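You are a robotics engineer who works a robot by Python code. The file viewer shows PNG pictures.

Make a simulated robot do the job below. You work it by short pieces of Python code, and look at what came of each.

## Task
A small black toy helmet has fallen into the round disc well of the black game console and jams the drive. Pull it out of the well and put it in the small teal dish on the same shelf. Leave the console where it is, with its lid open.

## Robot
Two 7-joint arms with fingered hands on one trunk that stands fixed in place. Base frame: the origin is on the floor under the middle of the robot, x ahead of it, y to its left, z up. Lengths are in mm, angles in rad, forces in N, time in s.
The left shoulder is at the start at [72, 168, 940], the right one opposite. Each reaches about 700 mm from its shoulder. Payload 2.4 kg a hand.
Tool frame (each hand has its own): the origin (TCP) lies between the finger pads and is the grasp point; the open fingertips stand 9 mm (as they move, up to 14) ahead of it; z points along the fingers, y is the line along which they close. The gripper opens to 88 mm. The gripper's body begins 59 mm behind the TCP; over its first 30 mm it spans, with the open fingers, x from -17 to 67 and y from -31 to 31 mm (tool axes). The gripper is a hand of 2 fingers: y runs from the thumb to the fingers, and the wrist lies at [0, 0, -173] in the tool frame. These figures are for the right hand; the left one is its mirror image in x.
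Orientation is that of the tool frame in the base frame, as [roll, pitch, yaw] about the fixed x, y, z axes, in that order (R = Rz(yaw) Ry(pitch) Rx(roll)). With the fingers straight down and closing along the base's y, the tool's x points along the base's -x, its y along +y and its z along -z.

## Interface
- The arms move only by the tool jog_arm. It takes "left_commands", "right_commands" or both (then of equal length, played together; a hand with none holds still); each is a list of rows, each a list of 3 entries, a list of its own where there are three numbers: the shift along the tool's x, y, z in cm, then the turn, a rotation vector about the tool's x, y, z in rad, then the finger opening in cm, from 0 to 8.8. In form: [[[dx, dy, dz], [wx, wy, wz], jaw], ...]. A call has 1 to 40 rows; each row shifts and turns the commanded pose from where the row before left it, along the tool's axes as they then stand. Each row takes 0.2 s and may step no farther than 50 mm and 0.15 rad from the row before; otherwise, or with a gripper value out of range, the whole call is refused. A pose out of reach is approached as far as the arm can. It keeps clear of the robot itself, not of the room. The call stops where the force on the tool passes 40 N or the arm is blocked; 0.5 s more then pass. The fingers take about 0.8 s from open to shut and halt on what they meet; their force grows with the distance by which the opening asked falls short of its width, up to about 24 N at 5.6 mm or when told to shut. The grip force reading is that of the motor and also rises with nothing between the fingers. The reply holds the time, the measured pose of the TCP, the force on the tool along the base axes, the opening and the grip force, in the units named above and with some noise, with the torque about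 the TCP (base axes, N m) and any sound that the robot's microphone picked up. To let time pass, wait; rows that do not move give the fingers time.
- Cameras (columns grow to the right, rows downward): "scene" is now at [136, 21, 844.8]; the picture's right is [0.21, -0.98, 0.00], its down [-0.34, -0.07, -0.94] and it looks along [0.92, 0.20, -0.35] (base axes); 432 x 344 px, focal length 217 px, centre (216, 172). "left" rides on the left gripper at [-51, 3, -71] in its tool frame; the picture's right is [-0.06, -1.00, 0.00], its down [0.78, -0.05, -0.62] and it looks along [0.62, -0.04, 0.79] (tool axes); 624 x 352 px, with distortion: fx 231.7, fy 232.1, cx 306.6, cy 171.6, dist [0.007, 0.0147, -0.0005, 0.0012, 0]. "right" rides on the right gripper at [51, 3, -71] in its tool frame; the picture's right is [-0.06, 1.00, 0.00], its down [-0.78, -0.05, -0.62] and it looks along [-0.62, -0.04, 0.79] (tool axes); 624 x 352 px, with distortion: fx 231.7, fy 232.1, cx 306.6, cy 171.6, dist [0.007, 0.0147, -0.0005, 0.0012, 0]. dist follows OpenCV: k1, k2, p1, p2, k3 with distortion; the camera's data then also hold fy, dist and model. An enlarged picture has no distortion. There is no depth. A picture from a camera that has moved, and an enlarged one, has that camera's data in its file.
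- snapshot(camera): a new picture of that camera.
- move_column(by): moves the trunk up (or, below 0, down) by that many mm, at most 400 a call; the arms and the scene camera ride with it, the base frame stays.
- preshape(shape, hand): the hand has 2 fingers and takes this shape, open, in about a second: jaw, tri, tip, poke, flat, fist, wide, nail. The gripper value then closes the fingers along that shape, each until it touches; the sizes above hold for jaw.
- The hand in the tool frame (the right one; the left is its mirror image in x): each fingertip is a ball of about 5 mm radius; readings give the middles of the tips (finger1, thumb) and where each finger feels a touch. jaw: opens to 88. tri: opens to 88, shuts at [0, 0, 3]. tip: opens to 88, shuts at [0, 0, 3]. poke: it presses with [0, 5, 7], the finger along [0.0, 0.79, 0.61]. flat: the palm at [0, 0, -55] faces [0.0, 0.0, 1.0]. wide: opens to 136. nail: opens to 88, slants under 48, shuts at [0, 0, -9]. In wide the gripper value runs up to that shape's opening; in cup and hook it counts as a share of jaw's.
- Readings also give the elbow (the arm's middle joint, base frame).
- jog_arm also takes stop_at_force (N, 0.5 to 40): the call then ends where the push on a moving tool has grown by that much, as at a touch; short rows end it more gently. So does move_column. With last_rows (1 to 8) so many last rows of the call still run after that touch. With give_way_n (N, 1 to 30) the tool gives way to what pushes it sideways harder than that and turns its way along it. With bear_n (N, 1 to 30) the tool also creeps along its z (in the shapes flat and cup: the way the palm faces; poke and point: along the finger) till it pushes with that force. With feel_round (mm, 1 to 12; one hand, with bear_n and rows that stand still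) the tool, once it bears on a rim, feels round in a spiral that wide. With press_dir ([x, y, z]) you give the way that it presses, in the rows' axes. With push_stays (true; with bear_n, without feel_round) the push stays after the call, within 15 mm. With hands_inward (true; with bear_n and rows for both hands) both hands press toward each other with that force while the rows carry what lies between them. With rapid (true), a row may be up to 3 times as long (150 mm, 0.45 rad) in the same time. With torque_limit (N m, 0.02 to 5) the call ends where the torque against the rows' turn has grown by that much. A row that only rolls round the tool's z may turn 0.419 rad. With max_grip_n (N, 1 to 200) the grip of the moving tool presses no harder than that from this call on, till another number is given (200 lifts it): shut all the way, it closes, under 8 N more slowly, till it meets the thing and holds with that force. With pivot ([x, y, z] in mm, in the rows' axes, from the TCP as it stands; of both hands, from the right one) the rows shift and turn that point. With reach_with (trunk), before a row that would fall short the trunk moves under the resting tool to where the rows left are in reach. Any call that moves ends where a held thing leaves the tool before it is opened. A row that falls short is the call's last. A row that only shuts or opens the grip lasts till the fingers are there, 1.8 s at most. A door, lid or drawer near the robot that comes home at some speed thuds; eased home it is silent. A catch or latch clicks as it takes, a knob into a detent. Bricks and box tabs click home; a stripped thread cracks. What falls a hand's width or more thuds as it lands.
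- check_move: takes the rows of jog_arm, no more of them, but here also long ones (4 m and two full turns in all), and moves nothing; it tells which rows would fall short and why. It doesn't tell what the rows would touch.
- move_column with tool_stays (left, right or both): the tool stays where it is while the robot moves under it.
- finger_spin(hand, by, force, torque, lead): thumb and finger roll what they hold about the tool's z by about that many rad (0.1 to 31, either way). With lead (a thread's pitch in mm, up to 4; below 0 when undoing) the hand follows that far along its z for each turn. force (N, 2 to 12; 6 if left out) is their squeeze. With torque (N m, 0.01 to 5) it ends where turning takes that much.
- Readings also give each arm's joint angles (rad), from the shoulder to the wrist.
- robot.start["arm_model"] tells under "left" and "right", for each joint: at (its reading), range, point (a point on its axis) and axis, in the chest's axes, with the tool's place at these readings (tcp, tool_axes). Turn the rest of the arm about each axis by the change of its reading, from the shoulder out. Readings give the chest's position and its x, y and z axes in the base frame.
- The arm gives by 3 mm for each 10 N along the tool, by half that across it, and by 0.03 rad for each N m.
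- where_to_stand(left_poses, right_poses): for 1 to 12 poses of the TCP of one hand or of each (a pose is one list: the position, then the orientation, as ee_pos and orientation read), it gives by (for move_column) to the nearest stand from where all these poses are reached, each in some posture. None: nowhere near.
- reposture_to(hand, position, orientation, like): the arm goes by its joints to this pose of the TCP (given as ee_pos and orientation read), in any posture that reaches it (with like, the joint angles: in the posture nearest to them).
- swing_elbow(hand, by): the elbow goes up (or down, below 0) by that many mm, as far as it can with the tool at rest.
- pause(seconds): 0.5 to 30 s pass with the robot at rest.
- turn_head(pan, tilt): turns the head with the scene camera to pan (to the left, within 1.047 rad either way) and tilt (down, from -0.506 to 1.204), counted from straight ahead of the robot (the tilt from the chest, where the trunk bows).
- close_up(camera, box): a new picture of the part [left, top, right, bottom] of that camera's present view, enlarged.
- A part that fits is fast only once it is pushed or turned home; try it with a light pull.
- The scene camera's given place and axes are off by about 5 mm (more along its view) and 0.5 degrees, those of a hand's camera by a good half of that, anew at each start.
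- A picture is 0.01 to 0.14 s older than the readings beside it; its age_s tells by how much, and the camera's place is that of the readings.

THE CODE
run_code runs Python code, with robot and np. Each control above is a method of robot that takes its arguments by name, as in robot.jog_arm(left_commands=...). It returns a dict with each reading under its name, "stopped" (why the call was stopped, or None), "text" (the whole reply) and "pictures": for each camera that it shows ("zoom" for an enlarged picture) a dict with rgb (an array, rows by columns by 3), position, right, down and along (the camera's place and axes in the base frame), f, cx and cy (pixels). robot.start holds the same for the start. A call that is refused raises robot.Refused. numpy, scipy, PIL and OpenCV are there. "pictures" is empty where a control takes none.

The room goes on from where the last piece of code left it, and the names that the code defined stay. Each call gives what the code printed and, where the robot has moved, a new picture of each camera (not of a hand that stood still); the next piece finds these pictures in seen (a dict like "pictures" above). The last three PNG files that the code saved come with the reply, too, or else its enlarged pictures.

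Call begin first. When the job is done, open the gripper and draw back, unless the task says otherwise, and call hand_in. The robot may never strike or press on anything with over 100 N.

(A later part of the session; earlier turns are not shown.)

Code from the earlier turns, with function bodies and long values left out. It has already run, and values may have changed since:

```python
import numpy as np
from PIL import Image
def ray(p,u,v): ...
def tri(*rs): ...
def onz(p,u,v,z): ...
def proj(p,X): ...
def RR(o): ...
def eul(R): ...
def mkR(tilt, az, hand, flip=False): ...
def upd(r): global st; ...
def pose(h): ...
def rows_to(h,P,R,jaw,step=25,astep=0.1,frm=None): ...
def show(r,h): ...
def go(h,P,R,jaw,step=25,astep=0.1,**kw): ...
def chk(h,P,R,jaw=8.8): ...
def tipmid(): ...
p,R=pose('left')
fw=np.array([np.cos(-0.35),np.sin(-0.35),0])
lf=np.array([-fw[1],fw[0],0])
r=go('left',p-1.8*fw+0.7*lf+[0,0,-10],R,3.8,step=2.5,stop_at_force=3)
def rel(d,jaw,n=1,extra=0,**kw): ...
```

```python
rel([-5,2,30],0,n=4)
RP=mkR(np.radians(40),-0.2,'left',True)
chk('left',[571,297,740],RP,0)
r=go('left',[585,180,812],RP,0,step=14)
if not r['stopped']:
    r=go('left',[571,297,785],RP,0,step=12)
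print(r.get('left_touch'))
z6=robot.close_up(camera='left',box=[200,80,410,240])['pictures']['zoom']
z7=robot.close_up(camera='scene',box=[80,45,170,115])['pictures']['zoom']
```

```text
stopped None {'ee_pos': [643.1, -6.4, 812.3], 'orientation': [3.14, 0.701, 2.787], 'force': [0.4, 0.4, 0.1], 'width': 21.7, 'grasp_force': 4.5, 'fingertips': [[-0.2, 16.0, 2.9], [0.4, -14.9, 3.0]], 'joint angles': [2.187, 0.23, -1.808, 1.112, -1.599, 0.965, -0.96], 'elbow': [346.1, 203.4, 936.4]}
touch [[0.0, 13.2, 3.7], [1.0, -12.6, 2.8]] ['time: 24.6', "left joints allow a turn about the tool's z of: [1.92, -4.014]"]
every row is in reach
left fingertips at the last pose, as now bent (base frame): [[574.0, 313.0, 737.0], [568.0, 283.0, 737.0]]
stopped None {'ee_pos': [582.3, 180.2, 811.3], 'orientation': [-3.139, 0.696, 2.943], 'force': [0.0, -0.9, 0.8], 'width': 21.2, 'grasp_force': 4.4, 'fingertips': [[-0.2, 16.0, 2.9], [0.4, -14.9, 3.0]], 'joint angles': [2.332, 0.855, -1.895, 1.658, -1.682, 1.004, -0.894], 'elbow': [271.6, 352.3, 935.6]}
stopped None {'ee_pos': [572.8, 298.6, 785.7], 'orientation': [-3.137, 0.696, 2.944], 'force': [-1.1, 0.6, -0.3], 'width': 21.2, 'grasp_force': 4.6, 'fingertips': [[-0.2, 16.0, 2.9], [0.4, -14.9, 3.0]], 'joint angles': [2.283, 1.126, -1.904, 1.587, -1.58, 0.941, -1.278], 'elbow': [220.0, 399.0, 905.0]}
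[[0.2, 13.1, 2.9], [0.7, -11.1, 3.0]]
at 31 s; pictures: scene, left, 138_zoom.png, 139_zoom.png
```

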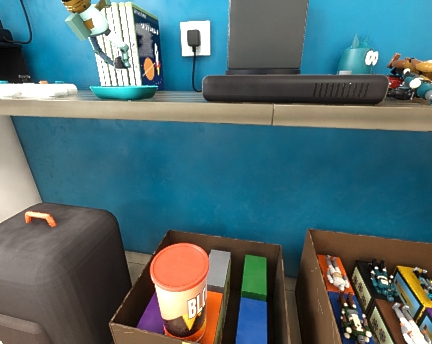

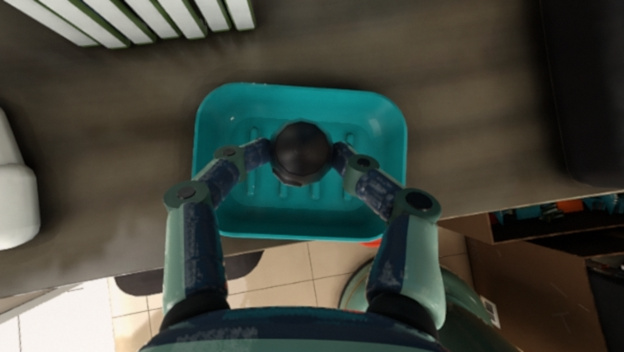

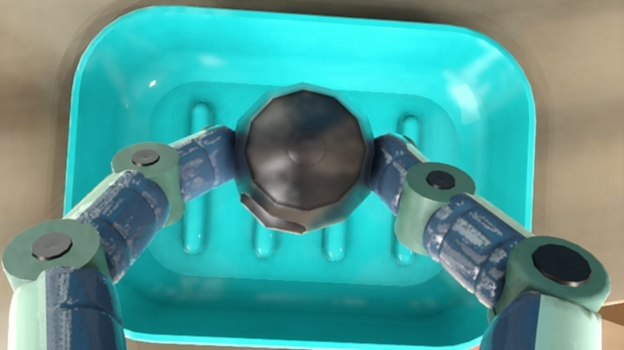

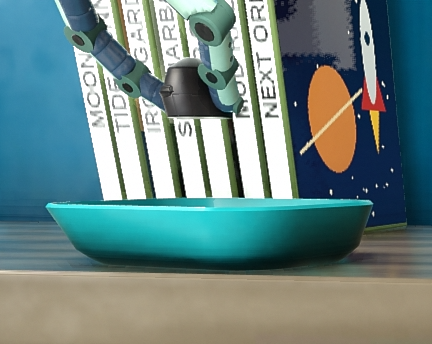

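```python
dc=onz(z6,303,184,723);hc=onz(z6,303,162,tipmid()[2]-5);print(dc,hc)
dxy=np.clip(dc-hc,-8,8)
rel([dxy[0],dxy[1],-36],0,n=6,stop_at_force=3)
z6=robot.close_up(camera='left',box=[170,60,440,260])['pictures']['zoom']
z7=robot.close_up(camera='scene',box=[80,45,170,115])['pictures']['zoom']
```

```text
[575.  297.5 723. ] [575.9 298.3 778.4]
stopped None {'ee_pos': [571.6, 298.6, 748.6], 'orientation': [-3.137, 0.696, 2.944], 'force': [-0.5, 0.1, -0.4], 'width': 21.2, 'grasp_force': 4.6, 'fingertips': [[-0.2, 16.0, 2.9], [0.4, -14.9, 3.0]], 'joint angles': [2.204, 1.143, -1.925, 1.618, -1.642, 0.852, -1.241], 'elbow': [223.2, 403.9, 891.6]}
touch [[-0.1, 13.5, 4.9], [1.4, -11.1, 3.2]] ['time: 32.8', "left joints allow a turn about the tool's z of: [1.745, -4.189]"]
at 33 s; pictures: scene, left, 142_zoom.png, 143_zoom.png
```

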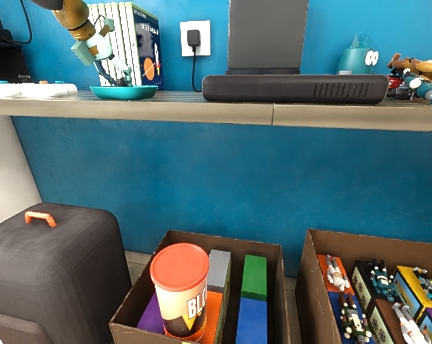

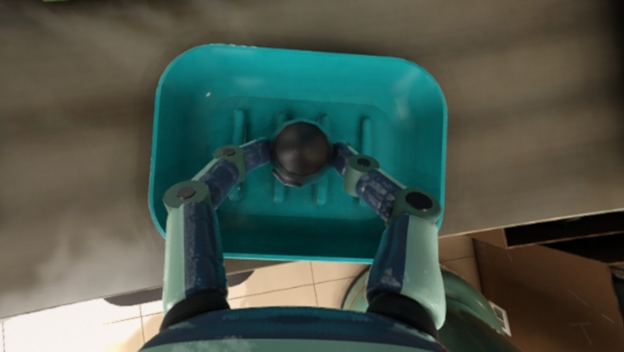

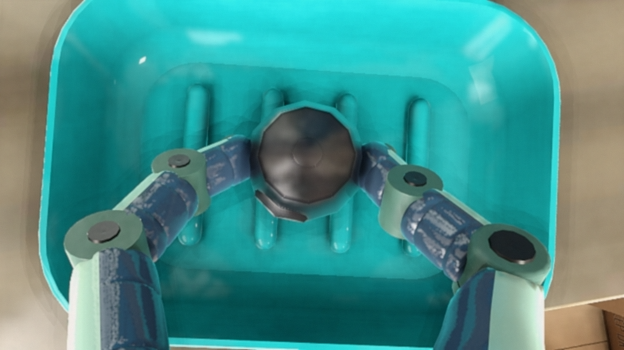

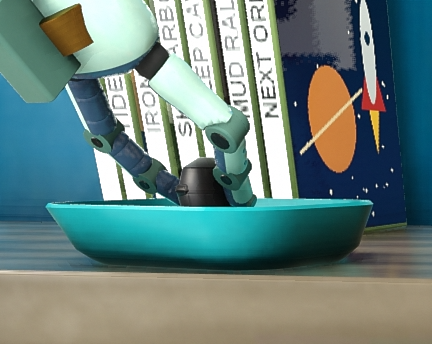

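```python
r=rel([0,0,-16],0,n=16,stop_at_force=2)
r=upd(robot.pause(seconds=0.6));show(r,'left');print(r.get('left_touch'))
z6=robot.close_up(camera='left',box=[200,80,410,240])['pictures']['zoom']
z7=robot.close_up(camera='scene',box=[80,45,170,115])['pictures']['zoom']
```

```text
stopped stopped in row 14 (left hand): the force on the tool changed by as much as was asked; the commanded pose now lies on the row's line, as far along as the tool got {'ee_pos': [571.3, 299.1, 739.4], 'orientation': [-3.139, 0.696, 2.944], 'force': [1.4, 0.1, 2.0], 'width': 21.5, 'grasp_force': 5.8, 'fingertips': [[-0.2, 16.0, 2.9], [0.9, -14.6, 1.8]], 'joint angles': [2.178, 1.141, -1.929, 1.62, -1.663, 0.826, -1.225], 'elbow': [222.3, 402.6, 888.4]}
touch [[0.4, 13.1, 4.1], [0.6, -10.5, 2.4]] ['time: 36.1', "left joints allow a turn about the tool's z of: [1.745, -4.189]", "stopped in row 14 (left hand): the force on the tool changed by as much as was asked; the commanded pose now lies on the row's line, as far along as the tool got"]
stopped None {'ee_pos': [571.3, 299.1, 739.4], 'orientation': [-3.139, 0.696, 2.944], 'force': [0.1, 0.2, 1.7], 'width': 21.6, 'grasp_force': 4.2, 'fingertips': [[-0.2, 16.0, 2.9], [0.9, -14.6, 1.8]], 'joint angles': [2.178, 1.141, -1.929, 1.62, -1.663, 0.826, -1.225], 'elbow': [222.3, 402.6, 888.4]}
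[[0.9, 13.2, 4.2], [1.1, -11.5, 3.2]]
at 37 s; pictures: scene, left, 147_zoom.png, 148_zoom.png
```

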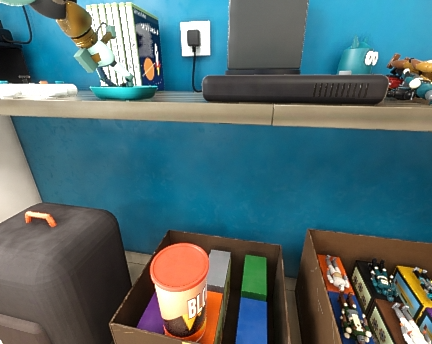

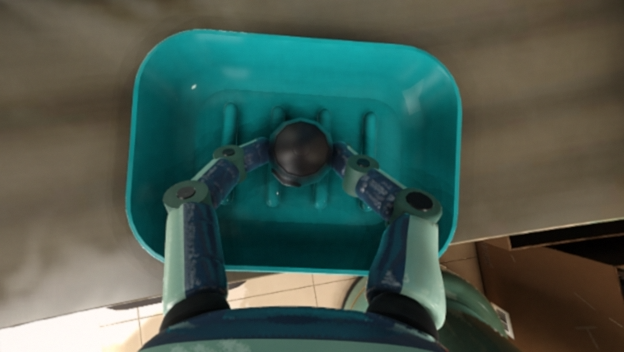

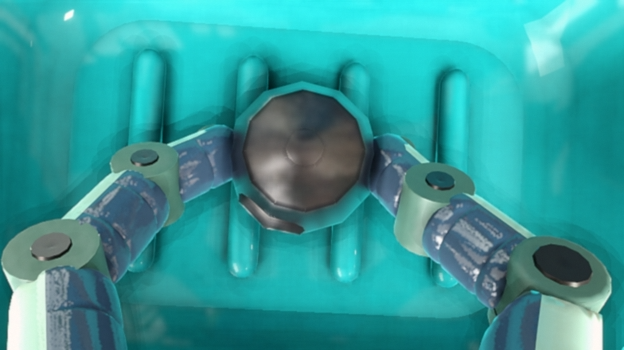

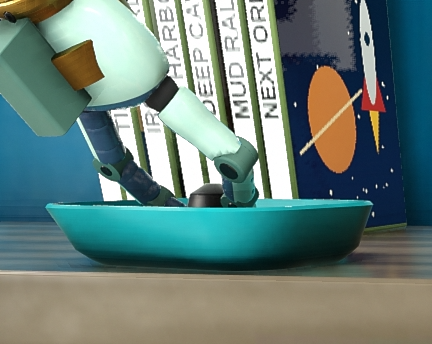

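```python
rel([0,0,0.5],3.0,extra=1)
rel([0,0,0],4.0,extra=1)
rel([-4,1,45],4.0,n=8,stop_at_force=5)
z6=robot.close_up(camera='left',box=[200,80,410,240])['pictures']['zoom']
```

```text
stopped None {'ee_pos': [571.3, 299.5, 739.3], 'orientation': [-3.137, 0.696, 2.944], 'force': [0.9, -0.6, -0.8], 'width': 29.3, 'grasp_force': 0.1, 'fingertips': [[-1.0, 19.4, 3.9], [-0.1, -20.6, 3.4]], 'joint angles': [2.178, 1.141, -1.929, 1.62, -1.663, 0.826, -1.227], 'elbow': [222.3, 402.6, 888.4]}
touch None ['time: 37.9', "left joints allow a turn about the tool's z of: [1.745, -4.189]"]
stopped None {'ee_pos': [571.3, 299.5, 739.4], 'orientation': [-3.137, 0.696, 2.944], 'force': [-0.2, 1.3, 0.6], 'width': 39.7, 'grasp_force': 0.0, 'fingertips': [[-0.1, 24.9, 4.5], [0.2, -26.3, 2.9]], 'joint angles': [2.178, 1.141, -1.929, 1.62, -1.663, 0.826, -1.227], 'elbow': [222.3, 402.6, 888.4]}
touch None ['time: 38.7', "left joints allow a turn about the tool's z of: [1.745, -4.189]"]
stopped None {'ee_pos': [568.5, 298.0, 784.6], 'orientation': [-3.14, 0.695, 2.945], 'force': [0.0, -0.5, 0.1], 'width': 39.7, 'grasp_force': 0.1, 'fingertips': [[-0.1, 24.9, 4.5], [0.2, -26.3, 2.9]], 'joint angles': [2.257, 1.141, -1.866, 1.607, -1.6, 0.956, -1.267], 'elbow': [217.9, 404.4, 899.9]}
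touch None ['time: 40.9', "left joints allow a turn about the tool's z of: [1.745, -4.189]"]
at 41 s; pictures: scene, left, 153_zoom.png
```

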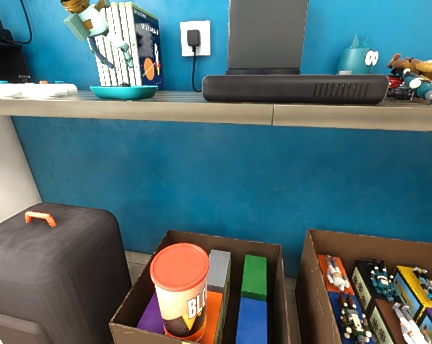

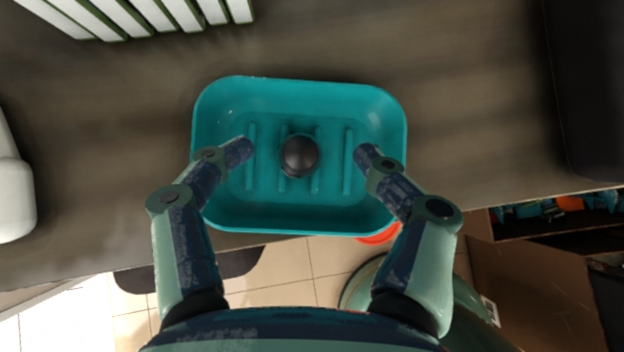

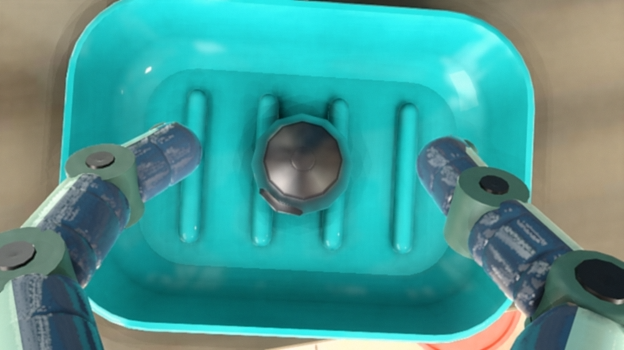

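```python
go('left',[520,285,850],None,4.0,step=15)
go('left',[480,255,900],mkR(np.radians(50),0,'left',True),8.8,step=15)
r=upd(robot.pause(seconds=2))
f=robot.snapshot(camera='left')['pictures']['left']
g=robot.snapshot(camera='right')['pictures']['right']
Image.fromarray(g['rgb']).save('r.png')
```

```text
stopped None {'ee_pos': [517.0, 285.4, 849.0], 'orientation': [-3.138, 0.695, 2.944], 'force': [0.2, 0.5, 0.7], 'width': 39.7, 'grasp_force': 0.0, 'fingertips': [[-0.1, 24.9, 4.5], [0.2, -26.3, 2.9]], 'joint angles': [2.416, 1.239, -1.773, 1.798, -1.578, 1.19, -1.18], 'elbow': [191.7, 413.7, 910.2]}
stopped None {'ee_pos': [483.2, 252.5, 900.1], 'orientation': [3.133, 0.875, 3.135], 'force': [-0.8, -0.4, 0.5], 'width': 88.2, 'grasp_force': 0.0, 'fingertips': [[-0.8, 48.7, 4.2], [-0.2, -50.0, 3.1]], 'joint angles': [2.601, 1.251, -1.775, 2.079, -1.782, 1.302, -0.716], 'elbow': [176.0, 418.0, 923.3]}
at 46 s; pictures: scene, left, r.png
```

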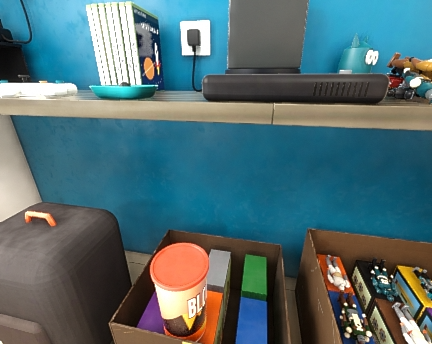

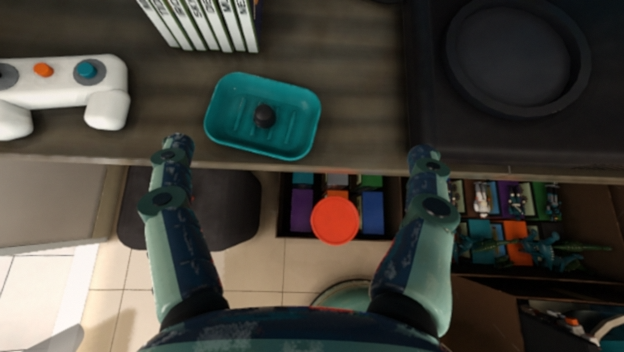

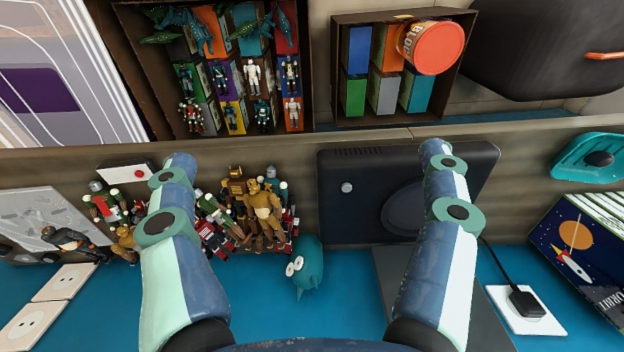

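Request:
hand_in()

```text
Handed in.
```

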